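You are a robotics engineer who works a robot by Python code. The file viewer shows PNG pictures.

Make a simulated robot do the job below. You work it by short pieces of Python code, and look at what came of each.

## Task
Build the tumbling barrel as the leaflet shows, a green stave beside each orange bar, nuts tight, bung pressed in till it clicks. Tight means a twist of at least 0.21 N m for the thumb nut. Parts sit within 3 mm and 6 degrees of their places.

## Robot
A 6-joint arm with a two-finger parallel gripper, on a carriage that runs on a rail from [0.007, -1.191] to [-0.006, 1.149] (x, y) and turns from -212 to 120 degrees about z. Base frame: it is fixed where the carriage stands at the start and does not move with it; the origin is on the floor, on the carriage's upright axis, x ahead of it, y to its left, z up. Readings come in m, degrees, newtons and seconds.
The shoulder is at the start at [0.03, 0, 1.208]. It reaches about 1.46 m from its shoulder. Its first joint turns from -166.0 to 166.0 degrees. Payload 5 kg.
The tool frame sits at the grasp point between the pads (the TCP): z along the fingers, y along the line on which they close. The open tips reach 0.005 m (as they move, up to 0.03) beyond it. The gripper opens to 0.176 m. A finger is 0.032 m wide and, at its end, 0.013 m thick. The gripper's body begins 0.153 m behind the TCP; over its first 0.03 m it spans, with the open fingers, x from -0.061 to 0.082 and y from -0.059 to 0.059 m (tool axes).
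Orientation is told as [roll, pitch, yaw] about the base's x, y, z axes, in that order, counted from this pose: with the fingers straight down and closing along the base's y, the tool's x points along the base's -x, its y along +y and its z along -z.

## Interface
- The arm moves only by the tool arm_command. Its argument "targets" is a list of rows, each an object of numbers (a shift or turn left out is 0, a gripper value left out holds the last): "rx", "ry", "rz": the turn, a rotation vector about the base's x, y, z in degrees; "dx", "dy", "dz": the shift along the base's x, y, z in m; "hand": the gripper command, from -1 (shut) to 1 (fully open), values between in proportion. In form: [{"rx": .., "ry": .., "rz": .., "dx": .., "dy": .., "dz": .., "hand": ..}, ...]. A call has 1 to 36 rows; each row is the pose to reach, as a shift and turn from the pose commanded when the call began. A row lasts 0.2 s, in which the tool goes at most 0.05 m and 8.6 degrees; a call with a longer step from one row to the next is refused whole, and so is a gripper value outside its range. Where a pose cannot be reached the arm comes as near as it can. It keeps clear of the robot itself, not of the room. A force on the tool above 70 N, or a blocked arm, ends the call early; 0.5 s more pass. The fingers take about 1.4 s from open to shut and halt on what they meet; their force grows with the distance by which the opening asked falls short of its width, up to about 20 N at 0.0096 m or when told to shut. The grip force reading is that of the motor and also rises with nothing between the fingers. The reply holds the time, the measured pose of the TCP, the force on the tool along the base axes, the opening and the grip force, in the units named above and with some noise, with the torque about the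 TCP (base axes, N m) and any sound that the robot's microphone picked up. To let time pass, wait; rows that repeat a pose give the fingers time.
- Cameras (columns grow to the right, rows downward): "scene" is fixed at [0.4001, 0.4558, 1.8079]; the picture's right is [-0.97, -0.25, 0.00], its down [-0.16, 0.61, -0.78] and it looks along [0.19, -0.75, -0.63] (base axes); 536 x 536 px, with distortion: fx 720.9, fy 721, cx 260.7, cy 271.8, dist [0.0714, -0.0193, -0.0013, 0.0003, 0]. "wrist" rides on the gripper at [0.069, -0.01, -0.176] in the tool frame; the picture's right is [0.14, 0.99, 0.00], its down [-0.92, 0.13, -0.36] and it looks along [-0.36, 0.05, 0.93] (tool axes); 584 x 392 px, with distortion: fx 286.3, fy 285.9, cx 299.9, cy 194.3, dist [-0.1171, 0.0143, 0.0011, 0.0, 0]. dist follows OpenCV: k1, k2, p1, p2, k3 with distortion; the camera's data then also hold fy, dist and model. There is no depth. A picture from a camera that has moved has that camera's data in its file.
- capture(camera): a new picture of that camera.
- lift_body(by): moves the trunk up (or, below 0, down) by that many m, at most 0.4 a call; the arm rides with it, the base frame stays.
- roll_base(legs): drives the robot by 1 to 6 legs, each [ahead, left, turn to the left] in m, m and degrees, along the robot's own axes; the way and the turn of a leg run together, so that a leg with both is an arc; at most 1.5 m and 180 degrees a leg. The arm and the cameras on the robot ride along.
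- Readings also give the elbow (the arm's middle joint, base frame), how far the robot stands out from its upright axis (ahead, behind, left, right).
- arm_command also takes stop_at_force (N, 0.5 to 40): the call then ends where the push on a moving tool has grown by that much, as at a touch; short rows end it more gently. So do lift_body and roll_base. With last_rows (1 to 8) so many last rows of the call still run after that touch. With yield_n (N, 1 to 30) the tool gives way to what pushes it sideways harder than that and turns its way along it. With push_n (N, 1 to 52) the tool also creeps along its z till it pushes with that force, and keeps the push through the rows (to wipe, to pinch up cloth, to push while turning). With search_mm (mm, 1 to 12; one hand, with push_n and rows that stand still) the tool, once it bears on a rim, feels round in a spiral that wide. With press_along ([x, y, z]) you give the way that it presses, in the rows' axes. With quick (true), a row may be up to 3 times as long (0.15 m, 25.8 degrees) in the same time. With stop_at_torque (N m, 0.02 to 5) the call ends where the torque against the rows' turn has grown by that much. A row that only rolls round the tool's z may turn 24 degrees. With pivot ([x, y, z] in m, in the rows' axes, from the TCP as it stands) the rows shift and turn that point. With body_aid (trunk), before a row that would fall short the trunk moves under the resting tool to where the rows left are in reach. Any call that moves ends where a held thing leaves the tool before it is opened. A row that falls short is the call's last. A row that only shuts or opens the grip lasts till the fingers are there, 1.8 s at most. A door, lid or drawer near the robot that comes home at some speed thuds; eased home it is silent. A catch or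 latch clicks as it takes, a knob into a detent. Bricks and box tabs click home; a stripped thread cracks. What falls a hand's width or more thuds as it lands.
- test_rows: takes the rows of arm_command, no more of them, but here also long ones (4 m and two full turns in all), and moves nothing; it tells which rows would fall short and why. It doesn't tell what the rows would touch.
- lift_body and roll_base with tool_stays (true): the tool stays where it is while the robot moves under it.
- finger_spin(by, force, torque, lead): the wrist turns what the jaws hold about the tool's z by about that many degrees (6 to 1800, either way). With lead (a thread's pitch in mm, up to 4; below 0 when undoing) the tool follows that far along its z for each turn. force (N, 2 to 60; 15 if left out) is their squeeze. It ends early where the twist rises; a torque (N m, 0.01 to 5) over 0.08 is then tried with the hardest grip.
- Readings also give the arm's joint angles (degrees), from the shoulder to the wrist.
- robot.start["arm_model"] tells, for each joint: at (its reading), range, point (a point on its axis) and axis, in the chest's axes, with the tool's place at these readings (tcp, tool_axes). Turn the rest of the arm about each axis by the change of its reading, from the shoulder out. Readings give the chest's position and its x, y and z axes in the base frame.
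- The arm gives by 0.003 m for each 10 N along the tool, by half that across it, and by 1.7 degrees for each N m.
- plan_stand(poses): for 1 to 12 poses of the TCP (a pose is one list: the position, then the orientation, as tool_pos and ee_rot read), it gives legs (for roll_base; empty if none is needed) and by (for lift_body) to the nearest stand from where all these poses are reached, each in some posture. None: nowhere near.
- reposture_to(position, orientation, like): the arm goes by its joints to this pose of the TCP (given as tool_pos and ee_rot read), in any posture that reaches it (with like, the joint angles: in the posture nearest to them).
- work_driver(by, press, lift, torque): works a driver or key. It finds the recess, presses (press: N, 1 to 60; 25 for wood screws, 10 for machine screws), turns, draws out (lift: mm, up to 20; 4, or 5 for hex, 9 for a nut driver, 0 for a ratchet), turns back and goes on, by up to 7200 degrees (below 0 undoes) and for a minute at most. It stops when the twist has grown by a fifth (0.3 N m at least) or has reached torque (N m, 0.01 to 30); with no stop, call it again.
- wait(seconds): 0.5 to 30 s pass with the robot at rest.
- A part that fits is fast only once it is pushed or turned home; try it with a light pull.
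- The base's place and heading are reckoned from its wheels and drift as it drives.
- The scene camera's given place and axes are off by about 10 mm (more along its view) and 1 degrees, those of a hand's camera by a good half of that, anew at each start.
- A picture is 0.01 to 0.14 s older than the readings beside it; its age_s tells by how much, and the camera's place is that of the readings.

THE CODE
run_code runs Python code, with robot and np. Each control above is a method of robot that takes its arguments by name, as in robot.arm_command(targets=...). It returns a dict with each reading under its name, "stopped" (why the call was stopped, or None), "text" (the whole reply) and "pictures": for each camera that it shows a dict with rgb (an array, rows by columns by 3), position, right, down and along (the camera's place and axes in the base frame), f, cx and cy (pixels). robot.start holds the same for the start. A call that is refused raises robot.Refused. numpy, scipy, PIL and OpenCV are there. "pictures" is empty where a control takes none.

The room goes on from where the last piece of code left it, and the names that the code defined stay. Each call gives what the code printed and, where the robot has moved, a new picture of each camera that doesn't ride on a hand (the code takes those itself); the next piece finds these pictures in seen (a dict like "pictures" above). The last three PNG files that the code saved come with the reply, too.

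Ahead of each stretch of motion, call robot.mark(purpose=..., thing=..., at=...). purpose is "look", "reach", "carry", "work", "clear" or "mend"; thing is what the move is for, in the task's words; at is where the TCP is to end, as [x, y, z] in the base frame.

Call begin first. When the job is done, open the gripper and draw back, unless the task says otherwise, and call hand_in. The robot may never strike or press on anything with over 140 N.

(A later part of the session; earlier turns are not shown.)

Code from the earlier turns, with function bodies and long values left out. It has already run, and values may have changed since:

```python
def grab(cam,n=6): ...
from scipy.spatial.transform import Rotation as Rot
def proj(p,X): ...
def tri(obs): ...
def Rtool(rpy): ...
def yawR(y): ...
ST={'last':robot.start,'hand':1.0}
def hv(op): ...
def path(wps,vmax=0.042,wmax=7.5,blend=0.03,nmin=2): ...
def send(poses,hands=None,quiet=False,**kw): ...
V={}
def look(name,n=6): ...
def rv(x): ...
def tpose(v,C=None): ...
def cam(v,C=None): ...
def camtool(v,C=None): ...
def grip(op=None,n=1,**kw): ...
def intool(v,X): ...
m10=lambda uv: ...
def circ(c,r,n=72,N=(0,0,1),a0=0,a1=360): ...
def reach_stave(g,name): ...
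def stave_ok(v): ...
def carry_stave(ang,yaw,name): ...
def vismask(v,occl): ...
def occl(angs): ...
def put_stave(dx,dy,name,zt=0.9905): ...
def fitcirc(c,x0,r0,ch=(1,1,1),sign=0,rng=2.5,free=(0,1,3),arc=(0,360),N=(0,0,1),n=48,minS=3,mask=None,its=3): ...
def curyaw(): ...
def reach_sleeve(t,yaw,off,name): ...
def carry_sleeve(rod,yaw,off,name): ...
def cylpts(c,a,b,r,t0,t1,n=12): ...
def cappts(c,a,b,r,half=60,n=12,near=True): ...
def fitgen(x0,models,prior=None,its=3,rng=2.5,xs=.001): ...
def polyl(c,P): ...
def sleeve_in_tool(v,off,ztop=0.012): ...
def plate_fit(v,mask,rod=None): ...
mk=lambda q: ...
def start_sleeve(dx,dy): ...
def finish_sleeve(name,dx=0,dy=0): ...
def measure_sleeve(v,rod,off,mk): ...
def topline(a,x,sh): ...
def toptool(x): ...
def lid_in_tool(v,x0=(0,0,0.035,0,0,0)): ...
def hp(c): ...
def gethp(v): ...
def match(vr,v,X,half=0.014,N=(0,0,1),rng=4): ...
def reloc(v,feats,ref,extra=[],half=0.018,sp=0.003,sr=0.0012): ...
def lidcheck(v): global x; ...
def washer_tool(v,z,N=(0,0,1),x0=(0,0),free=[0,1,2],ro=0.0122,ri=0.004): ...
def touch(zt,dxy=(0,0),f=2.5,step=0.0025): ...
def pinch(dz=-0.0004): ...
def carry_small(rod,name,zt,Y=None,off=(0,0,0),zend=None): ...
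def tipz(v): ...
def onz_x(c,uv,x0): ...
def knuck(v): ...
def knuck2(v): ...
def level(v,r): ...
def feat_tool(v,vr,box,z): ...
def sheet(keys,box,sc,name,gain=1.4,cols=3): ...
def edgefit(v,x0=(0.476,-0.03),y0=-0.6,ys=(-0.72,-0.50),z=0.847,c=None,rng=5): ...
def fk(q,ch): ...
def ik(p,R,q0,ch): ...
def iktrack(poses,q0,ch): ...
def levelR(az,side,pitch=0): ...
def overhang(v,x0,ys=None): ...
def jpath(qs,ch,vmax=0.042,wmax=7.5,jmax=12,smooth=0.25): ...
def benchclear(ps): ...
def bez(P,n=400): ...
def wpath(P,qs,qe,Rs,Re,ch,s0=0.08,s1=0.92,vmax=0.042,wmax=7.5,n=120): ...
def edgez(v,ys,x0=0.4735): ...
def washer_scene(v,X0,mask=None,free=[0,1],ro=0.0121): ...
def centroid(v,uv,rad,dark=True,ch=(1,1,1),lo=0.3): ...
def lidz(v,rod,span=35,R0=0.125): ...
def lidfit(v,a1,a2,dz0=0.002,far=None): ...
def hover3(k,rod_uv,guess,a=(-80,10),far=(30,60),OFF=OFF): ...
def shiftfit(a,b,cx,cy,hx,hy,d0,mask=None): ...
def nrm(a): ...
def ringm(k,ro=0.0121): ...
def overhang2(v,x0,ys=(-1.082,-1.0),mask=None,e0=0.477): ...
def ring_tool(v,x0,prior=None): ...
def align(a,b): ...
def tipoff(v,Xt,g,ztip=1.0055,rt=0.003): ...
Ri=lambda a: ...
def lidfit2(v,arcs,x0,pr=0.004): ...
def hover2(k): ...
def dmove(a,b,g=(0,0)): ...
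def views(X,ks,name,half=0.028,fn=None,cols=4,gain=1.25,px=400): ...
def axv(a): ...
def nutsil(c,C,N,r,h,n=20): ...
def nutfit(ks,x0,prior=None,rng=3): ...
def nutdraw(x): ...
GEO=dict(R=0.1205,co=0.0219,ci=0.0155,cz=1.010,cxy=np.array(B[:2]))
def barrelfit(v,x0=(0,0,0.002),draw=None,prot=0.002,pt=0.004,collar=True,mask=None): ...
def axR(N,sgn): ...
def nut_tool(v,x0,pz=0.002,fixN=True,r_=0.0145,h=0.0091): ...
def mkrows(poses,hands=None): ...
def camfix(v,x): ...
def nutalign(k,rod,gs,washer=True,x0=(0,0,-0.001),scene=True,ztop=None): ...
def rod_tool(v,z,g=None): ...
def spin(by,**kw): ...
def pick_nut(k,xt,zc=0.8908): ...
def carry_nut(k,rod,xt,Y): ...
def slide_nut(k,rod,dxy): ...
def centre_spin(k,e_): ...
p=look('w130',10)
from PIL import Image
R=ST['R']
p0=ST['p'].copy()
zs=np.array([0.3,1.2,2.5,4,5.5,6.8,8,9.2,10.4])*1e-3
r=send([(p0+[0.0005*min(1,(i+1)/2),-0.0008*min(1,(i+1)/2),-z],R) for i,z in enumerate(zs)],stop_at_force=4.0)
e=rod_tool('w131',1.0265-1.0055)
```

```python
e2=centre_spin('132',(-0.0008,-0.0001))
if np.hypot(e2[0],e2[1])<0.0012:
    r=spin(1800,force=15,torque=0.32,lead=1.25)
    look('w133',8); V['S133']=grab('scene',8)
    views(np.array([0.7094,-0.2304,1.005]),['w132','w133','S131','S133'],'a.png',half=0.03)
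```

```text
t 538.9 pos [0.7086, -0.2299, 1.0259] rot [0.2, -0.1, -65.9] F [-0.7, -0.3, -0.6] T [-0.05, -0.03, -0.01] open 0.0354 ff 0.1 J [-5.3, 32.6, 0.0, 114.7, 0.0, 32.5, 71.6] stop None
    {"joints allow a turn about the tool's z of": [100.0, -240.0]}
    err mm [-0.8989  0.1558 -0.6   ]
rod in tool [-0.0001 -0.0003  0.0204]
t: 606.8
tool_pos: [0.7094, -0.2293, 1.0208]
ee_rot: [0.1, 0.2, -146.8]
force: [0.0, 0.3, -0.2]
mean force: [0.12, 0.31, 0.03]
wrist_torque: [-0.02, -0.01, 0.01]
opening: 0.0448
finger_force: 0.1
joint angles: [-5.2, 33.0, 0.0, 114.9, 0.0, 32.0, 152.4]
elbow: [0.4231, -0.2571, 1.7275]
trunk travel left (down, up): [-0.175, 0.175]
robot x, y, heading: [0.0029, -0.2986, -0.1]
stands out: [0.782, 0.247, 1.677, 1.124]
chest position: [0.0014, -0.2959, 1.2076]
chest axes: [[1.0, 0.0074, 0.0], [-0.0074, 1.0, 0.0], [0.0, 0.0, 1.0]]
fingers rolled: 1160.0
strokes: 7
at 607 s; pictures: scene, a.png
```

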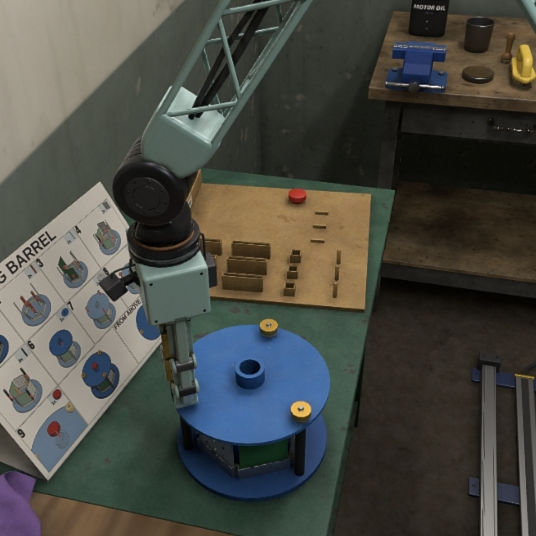

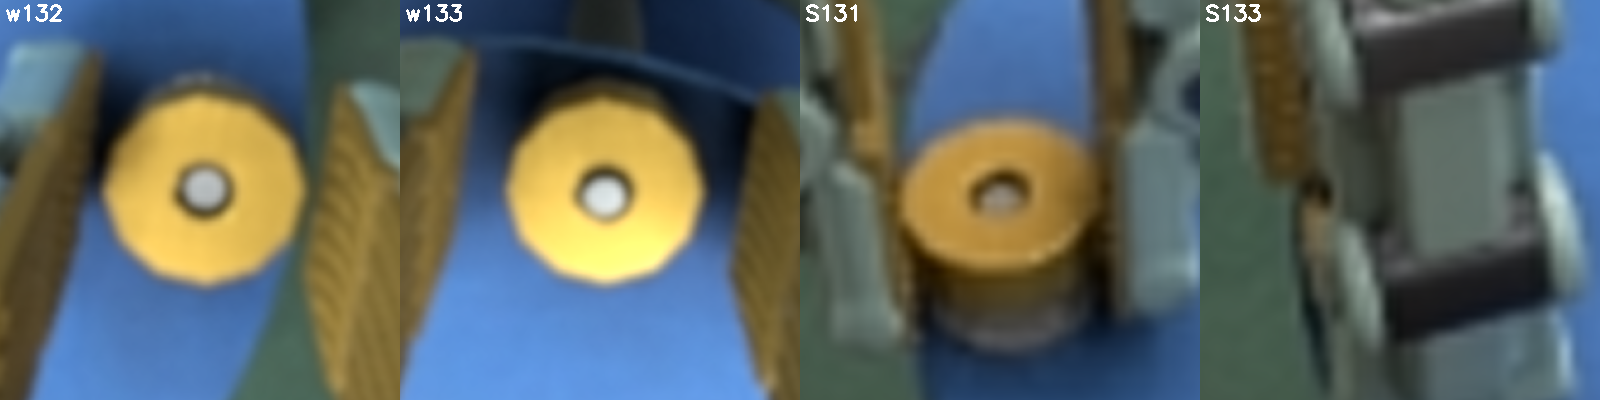

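```python
r=spin(900,force=15,torque=0.32,lead=1.25)
ST['R']=Rtool(ST['last']['ee_rot'])
look('w134',8); V['S134']=grab('scene',8)
views(np.array([0.7094,-0.2304,1.005]),['w133','w134','S133','S134'],'a.png',half=0.03)
```

```text
t: 637.7
tool_pos: [0.7091, -0.2295, 1.0195]
ee_rot: [-0.2, -0.3, -26.3]
force: [1.4, -0.4, 0.5]
mean force: [0.04, 0.06, -0.12]
wrist_torque: [0.04, -0.01, 0.0]
opening: 0.0448
finger_force: 0.0
joint angles: [-5.3, 33.1, 0.0, 114.8, -0.5, 32.0, 32.3]
elbow: [0.423, -0.256, 1.7265]
trunk travel left (down, up): [-0.175, 0.175]
robot x, y, heading: [0.0029, -0.2986, -0.1]
stands out: [0.77, 0.247, 1.677, 1.124]
chest position: [0.0014, -0.2959, 1.2076]
chest axes: [[1.0, 0.0074, 0.0], [-0.0074, 1.0, 0.0], [0.0, 0.0, 1.0]]
fingers rolled: 275.0
strokes: 4
stopped: the twist at the wrist rose to the torque asked for
at 638 s; pictures: scene, a.png
```

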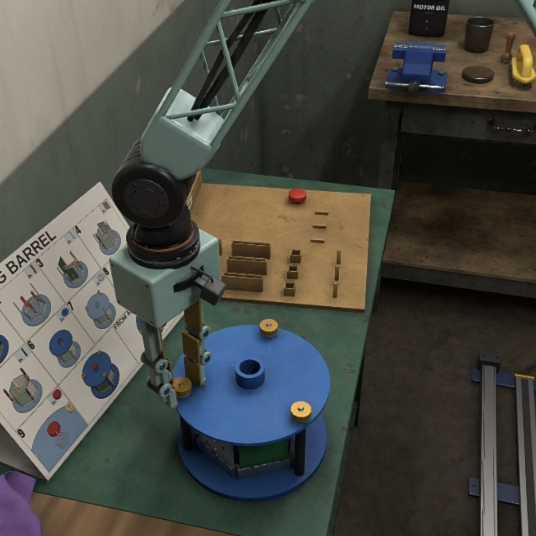

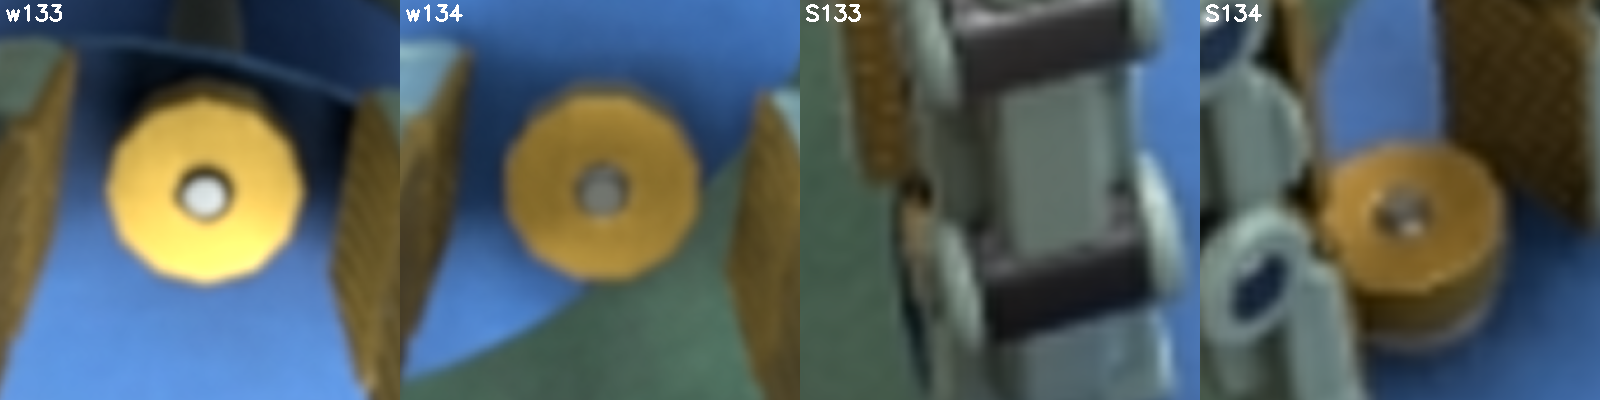

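```python
X=np.array([0.685,-0.985,0.88])
cands=[]
for k in V:
    try:
        c=cam(k); u=proj(c,X)[0]; d=X-np.array(c['position'])
        H,W=c['rgb'].shape[:2]
        if k.startswith('w') and d@np.array(c['along'])>0.05 and 10<u[0]<W-10 and 10<u[1]<H-10 and np.linalg.norm(d)<0.6: cands.append((k,np.round(np.linalg.norm(d),3),np.round(u)))
    except Exception as e: pass
print(cands)
```

```text
[]
at 638 s; pictures: none, as the robot has not moved
```

```python
print(cam('w126').keys())
cands=[]
for k in V:
    if not k.startswith('w'): continue
    try:
        c=cam(k); u=proj(c,X)[0]; d=X-np.array(c['position'])
        H,W=c['f32'].shape[:2]
        if d@np.array(c['along'])>0.05 and 10<u[0]<W-10 and 10<u[1]<H-10 and np.linalg.norm(d)<0.6: cands.append((k,np.round(np.linalg.norm(d),3),np.round(u)))
    except Exception as e: print(k,e)
print(cands)
```

```text
dict_keys(['f', 'fy', 'cx', 'cy', 'dist', 'f32', 'position', 'right', 'down', 'along'])
[('w2', np.float64(0.48), array([ 20., 127.])), ('w9', np.float64(0.357), array([ 53., 147.])), ('w13', np.float64(0.408), array([24., 48.])), ('w15', np.float64(0.373), array([68., 46.])), ('w27', np.float64(0.413), array([ 94., 238.])), ('w34', np.float64(0.276), array([140.,  76.])), ('w35', np.float64(0.24), array([116.,  77.])), ('w36', np.float64(0.292), array([157.,  79.])), ('w82', np.float64(0.265), array([127., 243.])), ('w83', np.float64(0.265), array([127., 243.])), ('w84', np.float64(0.255), array([121., 249.])), ('w85', np.float64(0.298), array([ 29., 229.])), ('w86', np.float64(0.307), array([ 12., 224.])), ('w88', np.float64(0.326), array([171., 319.])), ('w89', np.float64(0.31), array([163., 336.])), ('w90', np.float64(0.31), array([163., 336.])), ('w91', np.float64(0.314), array([164., 333.])), ('w96',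 np.float64(0.438), array([325.,  87.])), ('w97', np.float64(0.429), array([329.,  87.])), ('w98', np.float64(0.415), array([330.,  87.])), ('w99', np.float64(0.416), array([328.,  86.])), ('w106', np.float64(0.436), array([499.,  70.])), ('w107', np.float64(0.413), array([511.,  75.])), ('w108', np.float64(0.416), array([513.,  74.])), ('w109', np.float64(0.424), array([505.,  80.])), ('w119', np.float64(0.328), array([386., 329.])), ('w120', np.float64(0.309), array([392., 347.])), ('w126', np.float64(0.245), array([404., 197.])), ('w127', np.float64(0.223), array([416., 211.]))]
at 638 s; pictures: none, as the robot has not moved
```

```python
views(X,['w34','w35','w83','w106','w107','w119','w120','w126','w127','S126','S131','S134'],'a.png',half=0.04,gain=1.4)
```

```text
at 638 s; pictures: a.png
```

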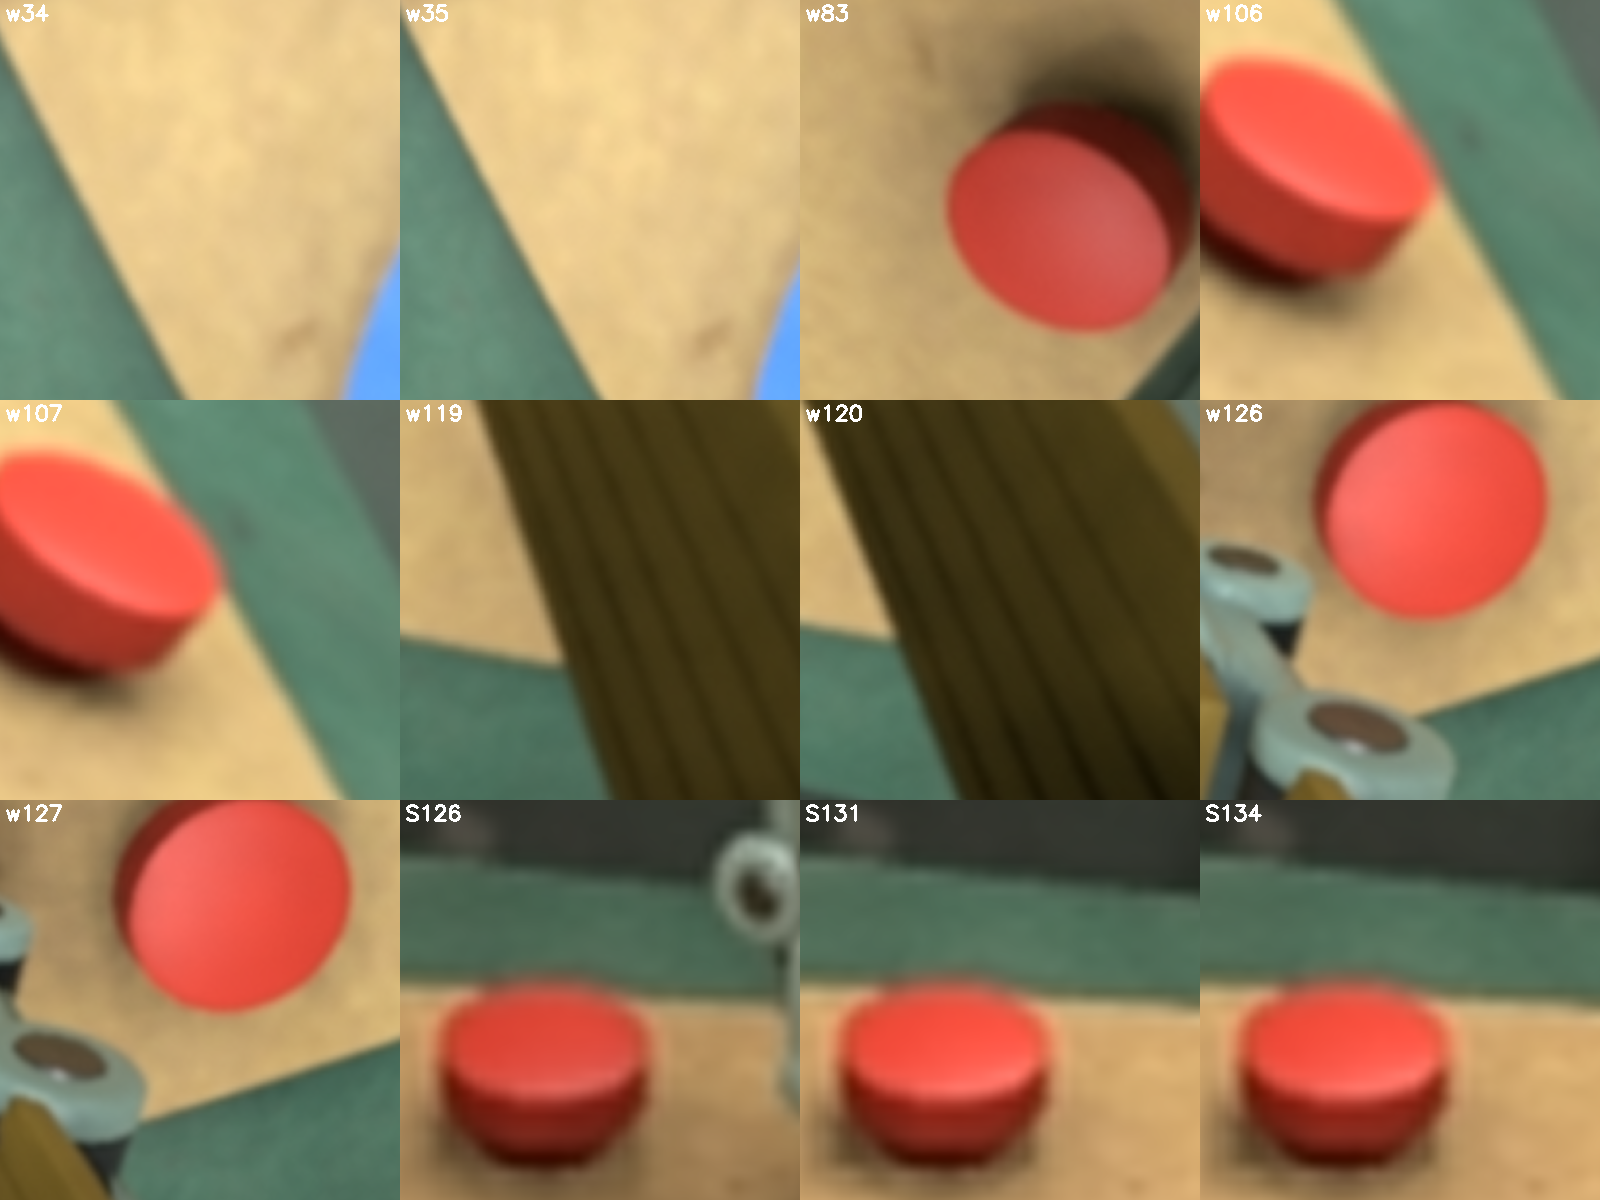

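```python
def uvfrom(k,X,half,px,pt):
    c=cam(k); u=proj(c,X)[0]; h=half*c['f']/np.linalg.norm(X-np.array(c['position'])); sc=px/(2*h)
    return u+(np.array(pt,float)-px/2)/sc
obs={'w83':(258,230),'w106':(117,140),'w107':(100,135),'w126':(238,110),'w127':(240,105),'S134':(145,238)}
U={k:uvfrom(k,X,0.04,400,p) for k,p in obs.items()}
res=tri([(cam(k),U[k]) for k in U]); print(res)
```

```text
(array([ 0.6915, -0.97  ,  0.878 ]), [0.0149, 0.004, 0.0042, 0.0032, 0.0036, 0.0018])
at 638 s; pictures: none, as the robot has not moved
```

```python
ks=['w106','w107','w126','w127','S134']
X1,res=tri([(cam(k),U[k]) for k in ks]); print(X1,res)
mods=[(cam(k),lambda x:circ(x[:3],x[3]),(1,-1,0),0,3) for k in ['w126','w127']]+[(cam(k),lambda x:circ(x[:3],x[3]),(1,0,0),0,3) for k in ['w106','w107','S134']]
xb,e,n=fitgen(np.r_[X1,0.022],mods,its=4); print(xb,e,n)
views(xb[:3],['w83','w88','w96','w106','w107','w126','w127','S134'],'a.png',half=0.04,gain=1.4,fn=lambda c:[circ(xb[:3],xb[3])[0],circ(xb[:3]-[0,0,0.014],xb[3])[0],circ([xb[0],xb[1],0.857],0.0145)[0]])
Sk=[k for k in V if k.startswith('S')]; print(Sk)
for k in Sk:
    im=V[k]['f32'][170:260,240:340]; m=(im[...,0]-2*im[...,1]>20)
    if m.sum()>20: yy,xx=np.nonzero(m); print(k,m.sum(),round(xx.mean()+240,2),round(yy.mean()+170,2))
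```

```text
[ 0.6931 -0.9682  0.8813] [0.0022, 0.0004, 0.0006, 0.0013, 0.0009]
[ 0.693  -0.9678  0.8826  0.0208] 0.63 [72, 72, 54, 46, 68]
['S0', 'S1', 'S2', 'S5', 'S11', 'S12', 'S17', 'S23', 'S24', 'Sx', 'S26', 'S28', 'S29', 'S36', 'S37', 'S38', 'S39', 'S40', 'S41', 'S59', 'S70', 'S71', 'S72', 'S73', 'S74', 'S75', 'S76', 'S77', 'S78', 'S79', 'S80', 'S81', 'S82', 'S85', 'S86', 'S88', 'S92', 'S94', 'S96', 'S98', 'S99', 'S100', 'S101', 'S102', 'S103', 'S104', 'S105', 'S106', 'S107', 'S110', 'S111', 'S112', 'S113', 'S114', 'S117', 'S118', 'S119', 'S121', 'S122', 'S124', 'S125', 'S126', 'S128', 'S129', 'S130', 'S131', 'S133', 'S134']
S0 114 332.54 196.12
S1 120 333.04 195.74
S2 112 335.2 193.16
S5 116 334.81 193.56
S11 115 335.17 193.2
S12 105 335.25 192.69
S17 114 335.21 193.22
S23 115 335.17 193.2
S24 115 335.17 193.2
Sx 115 335.17 193.2
S26 115 335.17 193.2
S36 115 335.17 193.2
S37 115 335.17 193.2
S38 115 335.17 193.2
S39 115 335.17 193.2
S40 115 335.17 193.2
S70 123 334.83 192.15
S71 124 334.81 192.1
S72 123 334.79 192.1
S73 123 334.76 192.15
S82 183 306.66 194.92
S85 182 296.64 195.78
S86 180 296.58 195.78
S88 173 296.43 195.68
S92 183 296.67 195.78
S94 184 296.64 195.83
S96 184 296.68 195.79
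S98 184 296.66 195.82
S99 184 296.68 195.79
S100 183 296.63 195.82
S101 182 296.64 195.78
S102 183 296.63 195.82
S103 183 296.63 195.82
S104 183 296.63 195.82
S105 184 296.64 195.83
S106 184 296.64 195.83
S107 182 296.64 195.78
S119 176 296.43 195.75
S126 180 296.57 195.77
S128 183 296.65 195.79
S129 184 296.64 195.83
S130 182 296.64 195.78
S131 182 296.64 195.78
S133 182 296.64 195.78
S134 182 296.64 195.78
at 638 s; pictures: a.png
```

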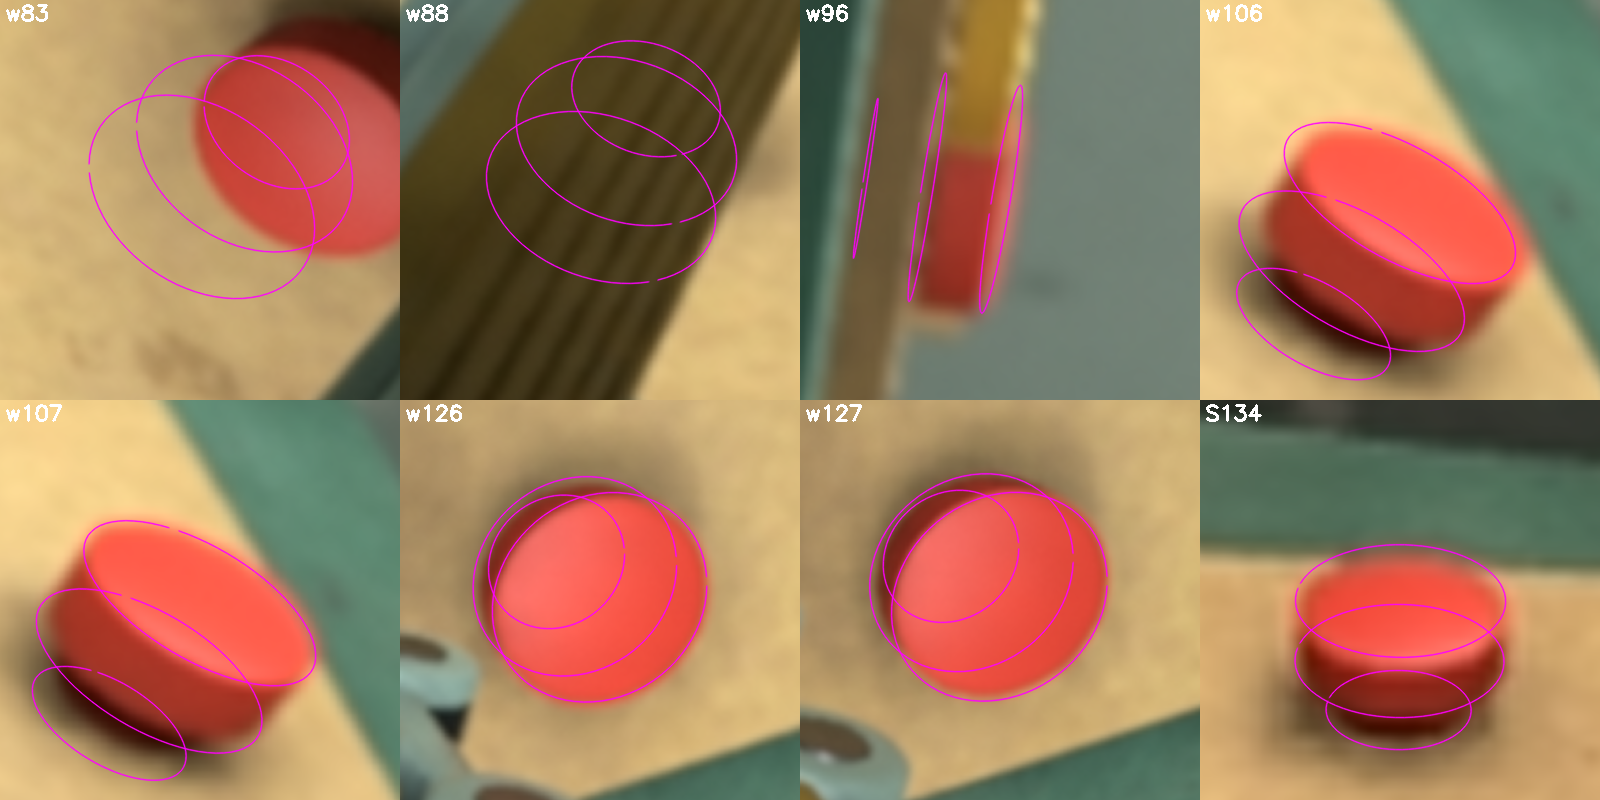

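```python
R0=ST['R']; p0=ST['p'].copy(); Y=yawR(-70); Ri=lambda a:rv(Rot.from_matrix(Y@R0.T).as_rotvec()*a)@R0
BG=np.array([0.693,-0.968,0.882])
t=np.array([BG[0],BG[1],0.932])
robot.mark(purpose='reach',thing='bung',at=[BG[0],BG[1],0.904])
wps=[(p0+[0,0,0.06],R0),(np.array([0.705,-0.42,1.085]),Ri(0.3)),(np.array([0.694,-0.94,0.985]),Y),(t+[0,0,0.018],Y),(t,Y)]
ps=path(wps,0.042,7.5,0.02,2)
print(len(ps)); 
print(robot.test_rows(targets=mkrows(ps,None))['text'])
for p,R in ps: print(np.round(p,3))
```

```text
22
every row is in reach
[ 0.709 -0.229  1.036]
[ 0.709 -0.231  1.069]
[ 0.708 -0.262  1.08 ]
[ 0.708 -0.303  1.082]
[ 0.707 -0.344  1.083]
[ 0.706 -0.385  1.084]
[ 0.705 -0.426  1.083]
[ 0.704 -0.467  1.076]
[ 0.703 -0.507  1.068]
[ 0.702 -0.547  1.061]
[ 0.701 -0.588  1.053]
[ 0.701 -0.628  1.045]
[ 0.7   -0.668  1.037]
[ 0.699 -0.709  1.03 ]
[ 0.698 -0.749  1.022]
[ 0.697 -0.789  1.014]
[ 0.696 -0.83   1.006]
[ 0.695 -0.87   0.998]
[ 0.695 -0.91   0.991]
[ 0.694 -0.946  0.976]
[ 0.693 -0.966  0.948]
[ 0.693 -0.968  0.932]
at 638 s; pictures: scene
```

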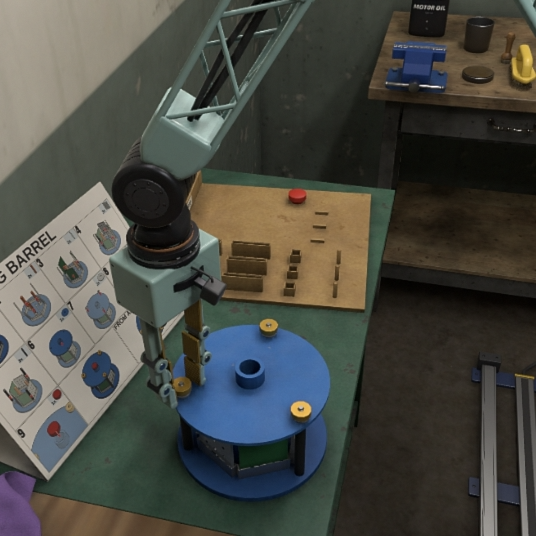

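```python
hands=[None]*4+[hv(0.062)]*(len(ps)-4)
r=send(ps,hands); look('w135',10); V['S135']=grab('scene',10)
views(BG,['w135','S135'],'a.png',half=0.05,gain=1.3,cols=2,px=600,fn=lambda c:[circ(xb[:3],xb[3])[0]])
```

```text
t 642.6 pos [0.6915, -0.9675, 0.9341] rot [-0.3, 0.0, -96.0] F [-0.8, 1.0, 0.7] T [-0.06, -0.04, -0.01] open 0.062 ff 0.1 J [45.9, 55.3, 0.0, 75.8, -0.2, 49.2, 50.6] stop None
    {"joints allow a turn about the tool's z of": [120.0, -220.0]}
    err mm [-1.5  0.5  2.1]
at 643 s; pictures: scene, a.png
```

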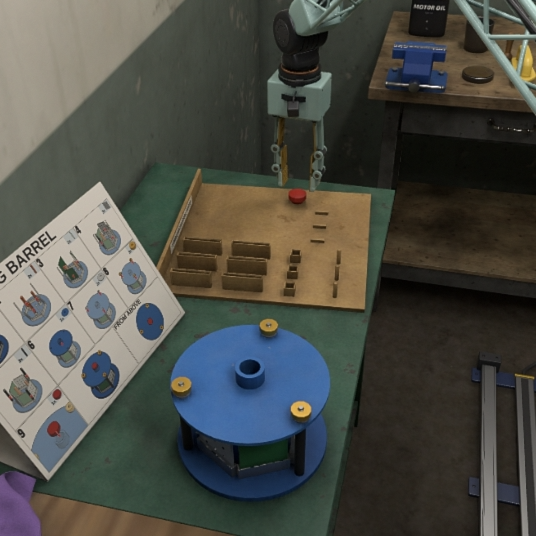

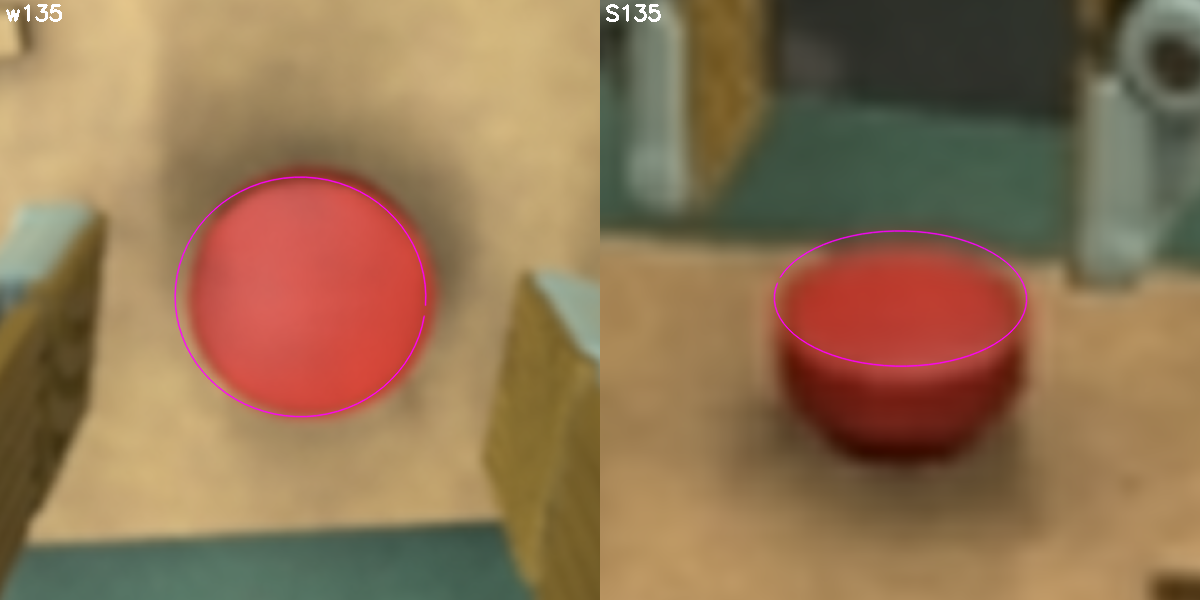

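```python
print(R0); print(Y); print(ps[-1][1]); print(ST['R']); print(Rtool(ST['last']['ee_rot'])); print(yawR(-26.3)); print(ST['last']['text'])
```

```text
[[-0.8965  0.4431  0.0031]
 [ 0.4431  0.8965 -0.0054]
 [-0.0052 -0.0035 -1.    ]]
[[ 0.1097  0.994  -0.004 ]
 [ 0.9939 -0.1098 -0.0048]
 [-0.0052 -0.0035 -1.    ]]
[[ 0.1097  0.994  -0.004 ]
 [ 0.9939 -0.1098 -0.0048]
 [-0.0052 -0.0035 -1.    ]]
[[ 0.1097  0.994  -0.004 ]
 [ 0.9939 -0.1098 -0.0048]
 [-0.0052 -0.0035 -1.    ]]
[[ 0.5343  0.8452 -0.011 ]
 [ 0.8453 -0.5344 -0.002 ]
 [-0.0076 -0.0082 -0.9999]]
[[-0.6074  0.7944  0.0004]
 [ 0.7944  0.6074 -0.0063]
 [-0.0052 -0.0035 -1.    ]]
t: 642.6
tool_pos: [0.6915, -0.9675, 0.9341]
ee_rot: [-0.3, 0.0, -96.0]
force: [-0.8, 1.0, 0.7]
wrist_torque: [-0.06, -0.04, -0.01]
opening: 0.062
finger_force: 0.1
joint angles: [45.9, 55.3, 0.0, 75.8, -0.2, 49.2, 50.6]
elbow: [0.4233, -0.6975, 1.5402]
joints allow a turn about the tool's z of: [120.0, -220.0]
trunk travel left (down, up): [-0.175, 0.175]
robot x, y, heading: [0.0029, -0.2986, -0.1]
stands out: [0.758, 0.247, 1.677, 1.124]
chest position: [0.0012, -0.2958, 1.2076]
chest axes: [[1.0, 0.0074, 0.0001], [-0.0074, 1.0, -0.0001], [-0.0001, 0.0001, 1.0]]
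at 643 s; pictures: none, as the robot has not moved
```

```python
R0=np.diag([-1.,1.,-1.])
print(np.round(Rtool(ST['last']['ee_rot'])-ST['R'],3))
V['w135']['tR']=Rtool(ST['last']['ee_rot'])
import types,dis
mine={'X','U','ks','res','mods','xb','e','n','Sk','Y','t','p0','Ri','wps','ps','hands','R','r','p','obs','cands','k','im','m','xx','yy','zs','c','u','d','H','W','f','X1','BG','e2'}
def gl(co):
    s={i.argval for i in dis.get_instructions(co) if i.opname=='LOAD_GLOBAL'}
    for c_ in co.co_consts:
        if isinstance(c_,types.CodeType): s|=gl(c_)
    return s
for name_,fn_ in list(globals().items()):
    if isinstance(fn_,types.FunctionType) and fn_.__globals__ is globals():
        s_=gl(fn_.__code__)&mine
        if s_: print(name_,s_)
ct=camtool('w135')
g=intool('w135',xb[:3]); print(g)
for zt_ in (0.050,0.052,0.054):
    x_,e_,n_=fitgen(np.r_[g[0],g[1]+0.002,0.0205],[(ct,lambda x:circ([x[0],x[1],zt_],x[2]),(1,-1,0),0,3)],its=4); print(zt_,x_,e_,n_)
print(tpose('w135')[0])
```

```text
[[-0.005  0.001 -0.001]
 [ 0.001  0.005  0.005]
 [ 0.005 -0.002 -0.   ]]
Ri {'Y'}
[ 0.0005 -0.0004  0.0504]
0.05 [0.001  0.0013 0.0207] 0.21 [72]
0.052 [0.0003 0.0014 0.0209] 0.2 [72]
0.054 [-0.0003  0.0014  0.0211] 0.21 [72]
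[ 0.6935 -0.9684  0.933 ]
at 643 s; pictures: none, as the robot has not moved
```

```python
Y=yawR(-96.2); p0=ST['p'].copy(); tg=np.array([0.6930,-0.9672,0.9022])
robot.mark(purpose='reach',thing='bung',at=tg.tolist())
r=send([(p0+(tg-p0)*np.array([a,a,b]),Y) for a,b in [(0.6,0.25),(1,0.6),(1,0.88),(1,1)]]); r=grip(); look('w136',10); V['S136']=grab('scene',10)
views(BG,['w136','S136'],'a.png',half=0.05,gain=1.3,cols=2,px=600)
```

```text
t 643.8 pos [0.6929, -0.9661, 0.9032] rot [0.1, 0.1, -95.9] F [-0.2, 0.2, 0.3] T [-0.02, -0.04, 0.02] open 0.062 ff 0.1 J [45.9, 56.8, 0.0, 76.6, 0.2, 46.6, 50.3] stop None
    {"joints allow a turn about the tool's z of": [120.0, -220.0]}
    err mm [-0.1  1.1  1. ]
t 644.9 pos [0.6929, -0.9662, 0.9031] rot [0.1, 0.1, -95.9] F [-0.3, -0.9, 0.2] T [0.01, -0.03, 0.0] open 0.042 ff 19.6 J [45.9, 56.8, 0.0, 76.6, 0.2, 46.6, 50.3] stop None
    {'mean force': [0.14, 0.13, 0.1], "joints allow a turn about the tool's z of": [120.0, -220.0]}
    err mm [-0.1  1.   0.9]
at 645 s; pictures: scene, a.png
```

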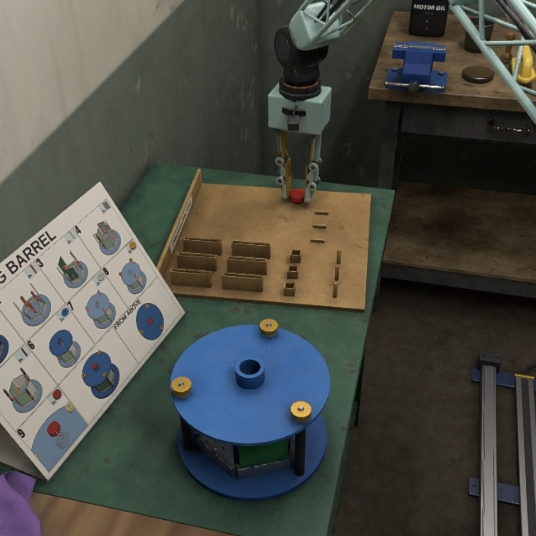

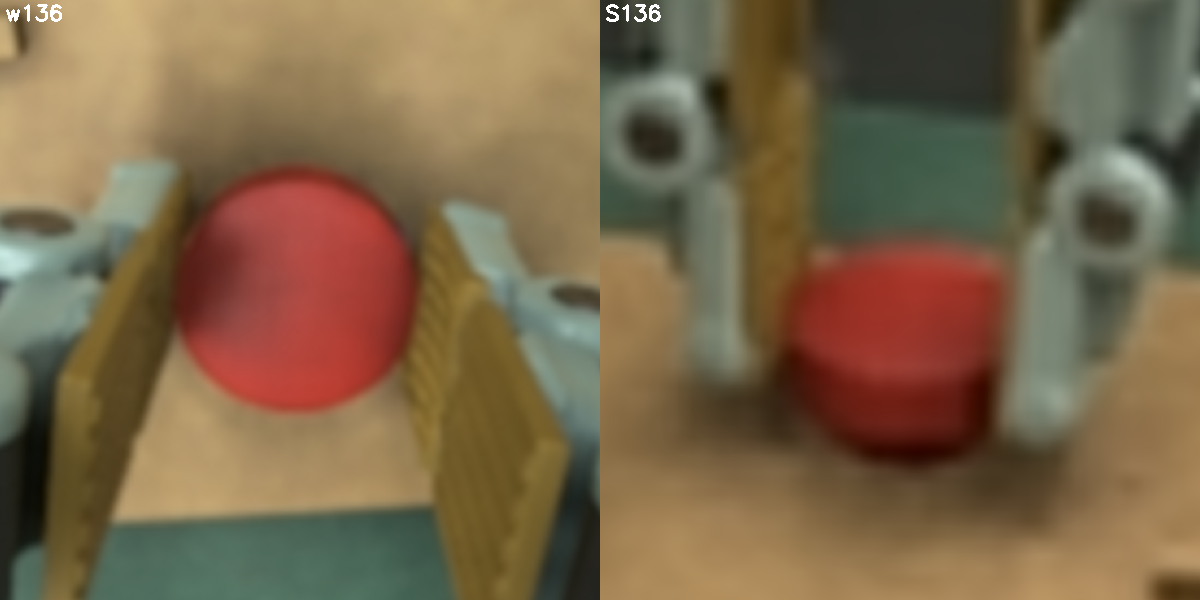

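```python
ct=camtool('w136'); print(tpose('w136')[0])
for zt_ in (0.020,0.022,0.024):
    x_,e_,n_=fitgen(np.r_[0,0,0.0208],[(ct,lambda x:circ([x[0],x[1],zt_],x[2]),(1,-1,0),0,3)],its=4); print(zt_,x_,e_,n_)
```

```text
[ 0.6928 -0.9672  0.9016]
0.02 [-0.001  -0.0006  0.0205] 0.19 [60]
0.022 [-0.0018 -0.0005  0.0207] 0.19 [60]
0.024 [-0.0025 -0.0004  0.0209] 0.17 [59]
at 645 s; pictures: none, as the robot has not moved
```

```python
print(GEO)
XB=np.array([-0.0015,-0.0005,0.021]); Ra=ST['R']; p0=ST['p'].copy(); Y=yawR(-74); Ri=lambda a:rv(Rot.from_matrix(Y@Ra.T).as_rotvec()*a)@Ra
CC=np.r_[GEO['cxy'],GEO['cz']]
off=Y@XB; t=np.array([CC[0]-off[0],CC[1]-off[1],CC[2]+0.046+0.007])
robot.mark(purpose='carry',thing='bung',at=[t[0],t[1],CC[2]+0.034])
u=t-p0; u[2]=0; u/=np.linalg.norm(u); a=p0+u*0.33; a[2]=1.075; b=t-u*0.03; b[2]=1.10
ps=path([(p0+[0,0,0.06],Ra),(a,Ri(0.5)),(b,Y),(t+[0,0,0.015],Y),(t,Y)],0.042,7.5,0.02,2)
for q_,_ in ps: print(np.round(q_,3))
r=send(ps); look('w137',10); V['S137']=grab('scene',10)
views(CC+[0,0,0.01],['w137','S137'],'a.png',half=0.05,gain=1.3,cols=2,px=600)
Tf,x,e,n=barrelfit('w137',x0=(0,0,-0.001),draw='b.png',collar=False); print(x,e,n); print(intool('w137',Tf(CC)))
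```

```text
{'R': 0.1205, 'co': 0.0219, 'ci': 0.0155, 'cz': 1.01, 'cxy': array([ 0.6179, -0.2798])}
[ 0.693 -0.967  0.919]
[ 0.693 -0.966  0.952]
[ 0.69  -0.937  0.972]
[ 0.686 -0.899  0.986]
[ 0.681 -0.861  0.999]
[ 0.677 -0.822  1.012]
[ 0.673 -0.784  1.025]
[ 0.669 -0.746  1.038]
[ 0.665 -0.707  1.052]
[ 0.661 -0.669  1.065]
[ 0.656 -0.63   1.075]
[ 0.652 -0.59   1.079]
[ 0.648 -0.55   1.082]
[ 0.643 -0.509  1.085]
[ 0.639 -0.469  1.088]
[ 0.634 -0.429  1.091]
[ 0.63  -0.388  1.094]
[ 0.626 -0.348  1.097]
[ 0.621 -0.308  1.096]
[ 0.618 -0.282  1.077]
[ 0.618 -0.278  1.063]
t 649.6 pos [0.6181, -0.2775, 1.064] rot [0.0, 0.2, -73.8] F [0.0, -0.3, 0.3] T [-0.01, 0.0, -0.01] open 0.042 ff 20.2 J [-1.4, 24.5, 0.0, 125.1, 0.2, 30.4, 75.4] stop None
    {"joints allow a turn about the tool's z of": [90.0, -240.0]}
    err mm [0.1328 0.7203 1.    ]
[ 0.0006  0.0002 -0.001   0.0007  0.0002  0.    ] 0.1 [86]
[-0.0022 -0.0007  0.0545]
at 650 s; pictures: scene, a.png, b.png
```

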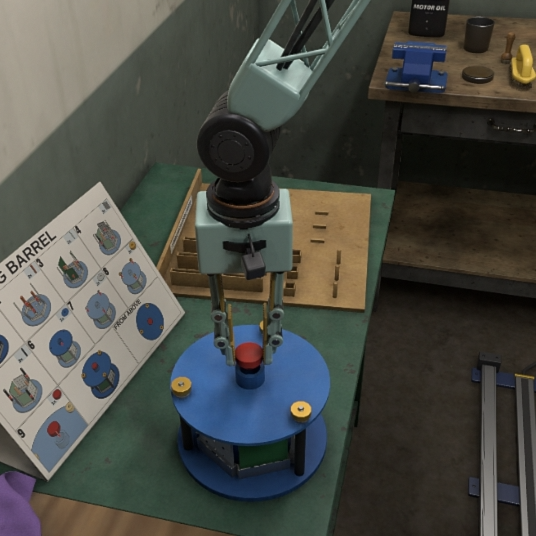

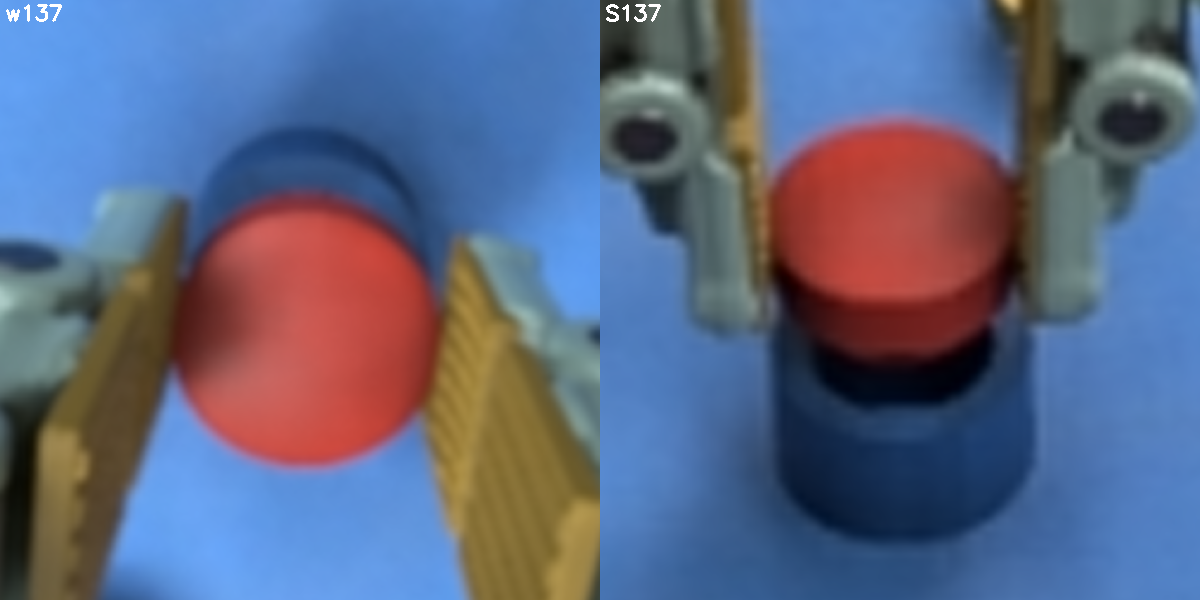

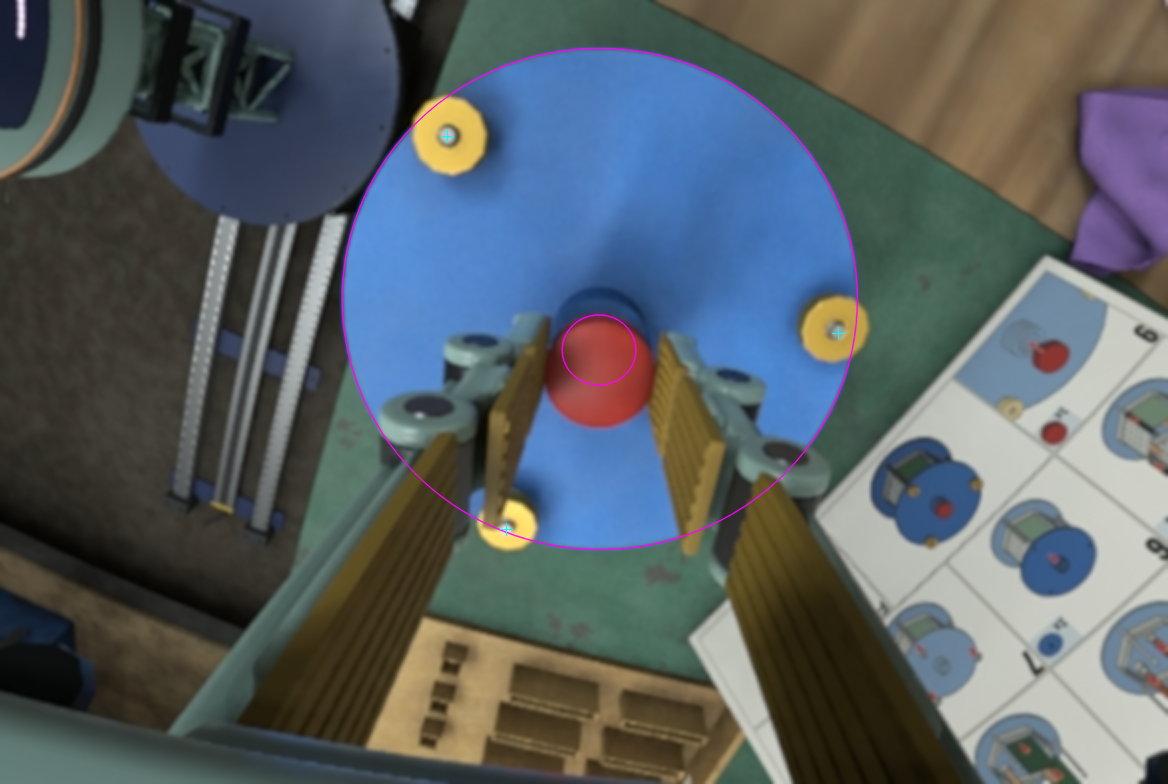

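```python
cw=camfix('w137',x); cS=cam('S137')
mods=[(cw,lambda y:circ(y[:3],y[3]),(1,-0.5,-0.5),0,5),(cS,lambda y:circ(y[:3],y[3]),(1,0,0),0,5)]
yb,e,n=fitgen(np.r_[CC[:2],1.042,0.0207],mods,its=5); print(yb,e,n, 'in tool',intool('w137',Tf(yb[:3])))
# collar in scene
yc,e,n=fitgen(CC[:2],[(cam('S135'),lambda y:circ(np.r_[y,CC[2]],GEO['ci']),(0,0.5,1),0,5)],its=4); print(yc,e,n)
views(CC+[0,0,0.01],['w137','S137','S135'],'a.png',half=0.04,gain=1.4,cols=3,px=520,fn=lambda c:[circ(yb[:3],yb[3])[0],circ(yb[:3]-[0,0,0.011],yb[3])[0],circ(CC,GEO['ci'])[0],circ(CC,GEO['co'])[0]])
```

```text
[ 0.6184 -0.2798  1.0412  0.0209] 0.5 [55, 68] in tool [-0.0023 -0.0002  0.0233]
[ 0.6182 -0.2797] 0.05 [72]
at 650 s; pictures: a.png
```

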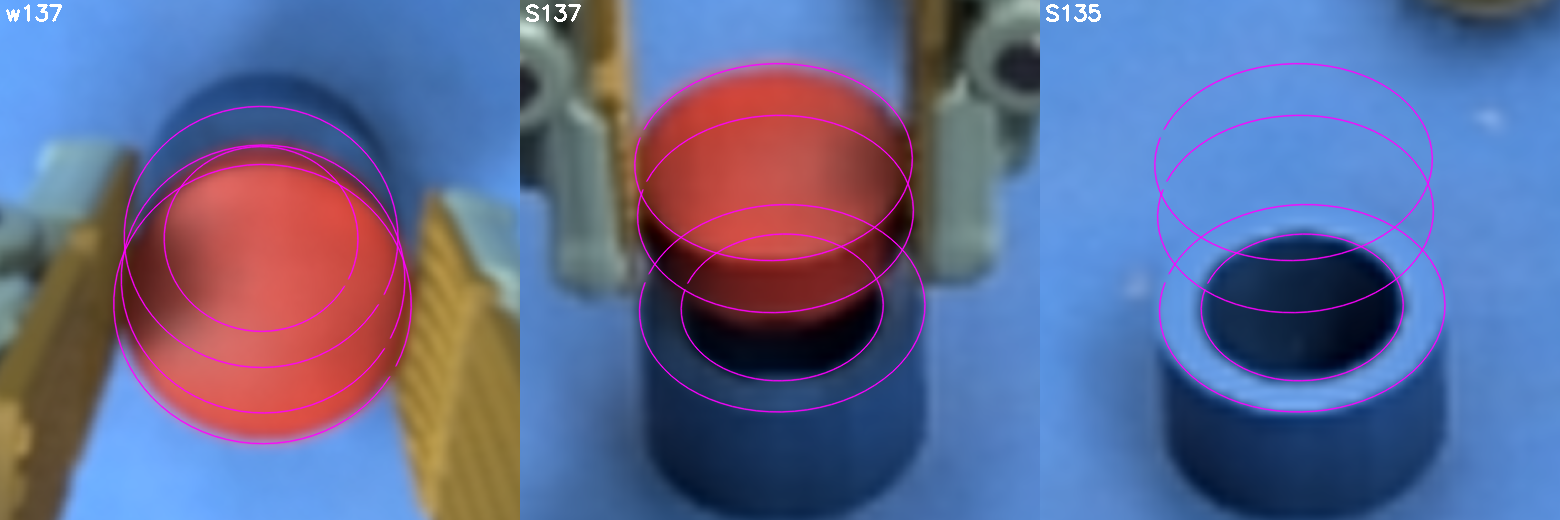

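```python
Ra=ST['R']; p0=ST['p'].copy(); z_h=ST['last']['tool_pos'][2]
zs=np.array([3,6,8.5,10.5,12.5,14.5,16.5,18.5,20.5,22.5])*1e-3
r=send([(p0+[-0.0002,0.0003,-z],Ra) for z in zs],stop_at_force=4.0); print('sank',(z_h-r['tool_pos'][2])*1e3); print(r['text'])
look('w138',10); V['S138']=grab('scene',10)
views(CC+[0,0,0.005],['w138','S138'],'a.png',half=0.045,gain=1.4,cols=2,px=600)
```

```text
t 651.3 pos [0.6183, -0.2784, 1.053] rot [0.0, 0.3, -73.8] F [-0.2, 1.9, 1.2] T [0.06, 0.04, -0.01] open 0.042 ff 19.6 J [-1.3, 25.4, 0.0, 125.5, 0.4, 29.2, 75.2] stop stopped in row 6: the force on the tool changed by as much as was asked; the commanded pose now lies on the row's line, as far along as the tool got
    {"joints allow a turn about the tool's z of": [90.0, -240.0], 'stopped in row 6': "the force on the tool changed by as much as was asked; the commanded pose now lies on the row's line, as far along as the tool got"}
    err mm [0. 0. 0.]
sank 11.00000000000012
t: 651.3
tool_pos: [0.6183, -0.2784, 1.053]
ee_rot: [0.0, 0.3, -73.8]
force: [-0.2, 1.9, 1.2]
wrist_torque: [0.06, 0.04, -0.01]
opening: 0.042
finger_force: 19.6
joint angles: [-1.3, 25.4, 0.0, 125.5, 0.4, 29.2, 75.2]
elbow: [0.3514, -0.2878, 1.7752]
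joints allow a turn about the tool's z of: [90.0, -240.0]
trunk travel left (down, up): [-0.175, 0.175]
robot x, y, heading: [0.0029, -0.2986, -0.1]
stands out: [0.684, 0.247, 1.677, 1.124]
chest position: [0.0013, -0.2958, 1.2076]
chest axes: [[1.0, 0.0074, 0.0001], [-0.0074, 1.0, -0.0001], [-0.0001, 0.0001, 1.0]]
stopped in row 6: the force on the tool changed by as much as was asked; the commanded pose now lies on the row's line, as far along as the tool got
at 651 s; pictures: scene, a.png
```

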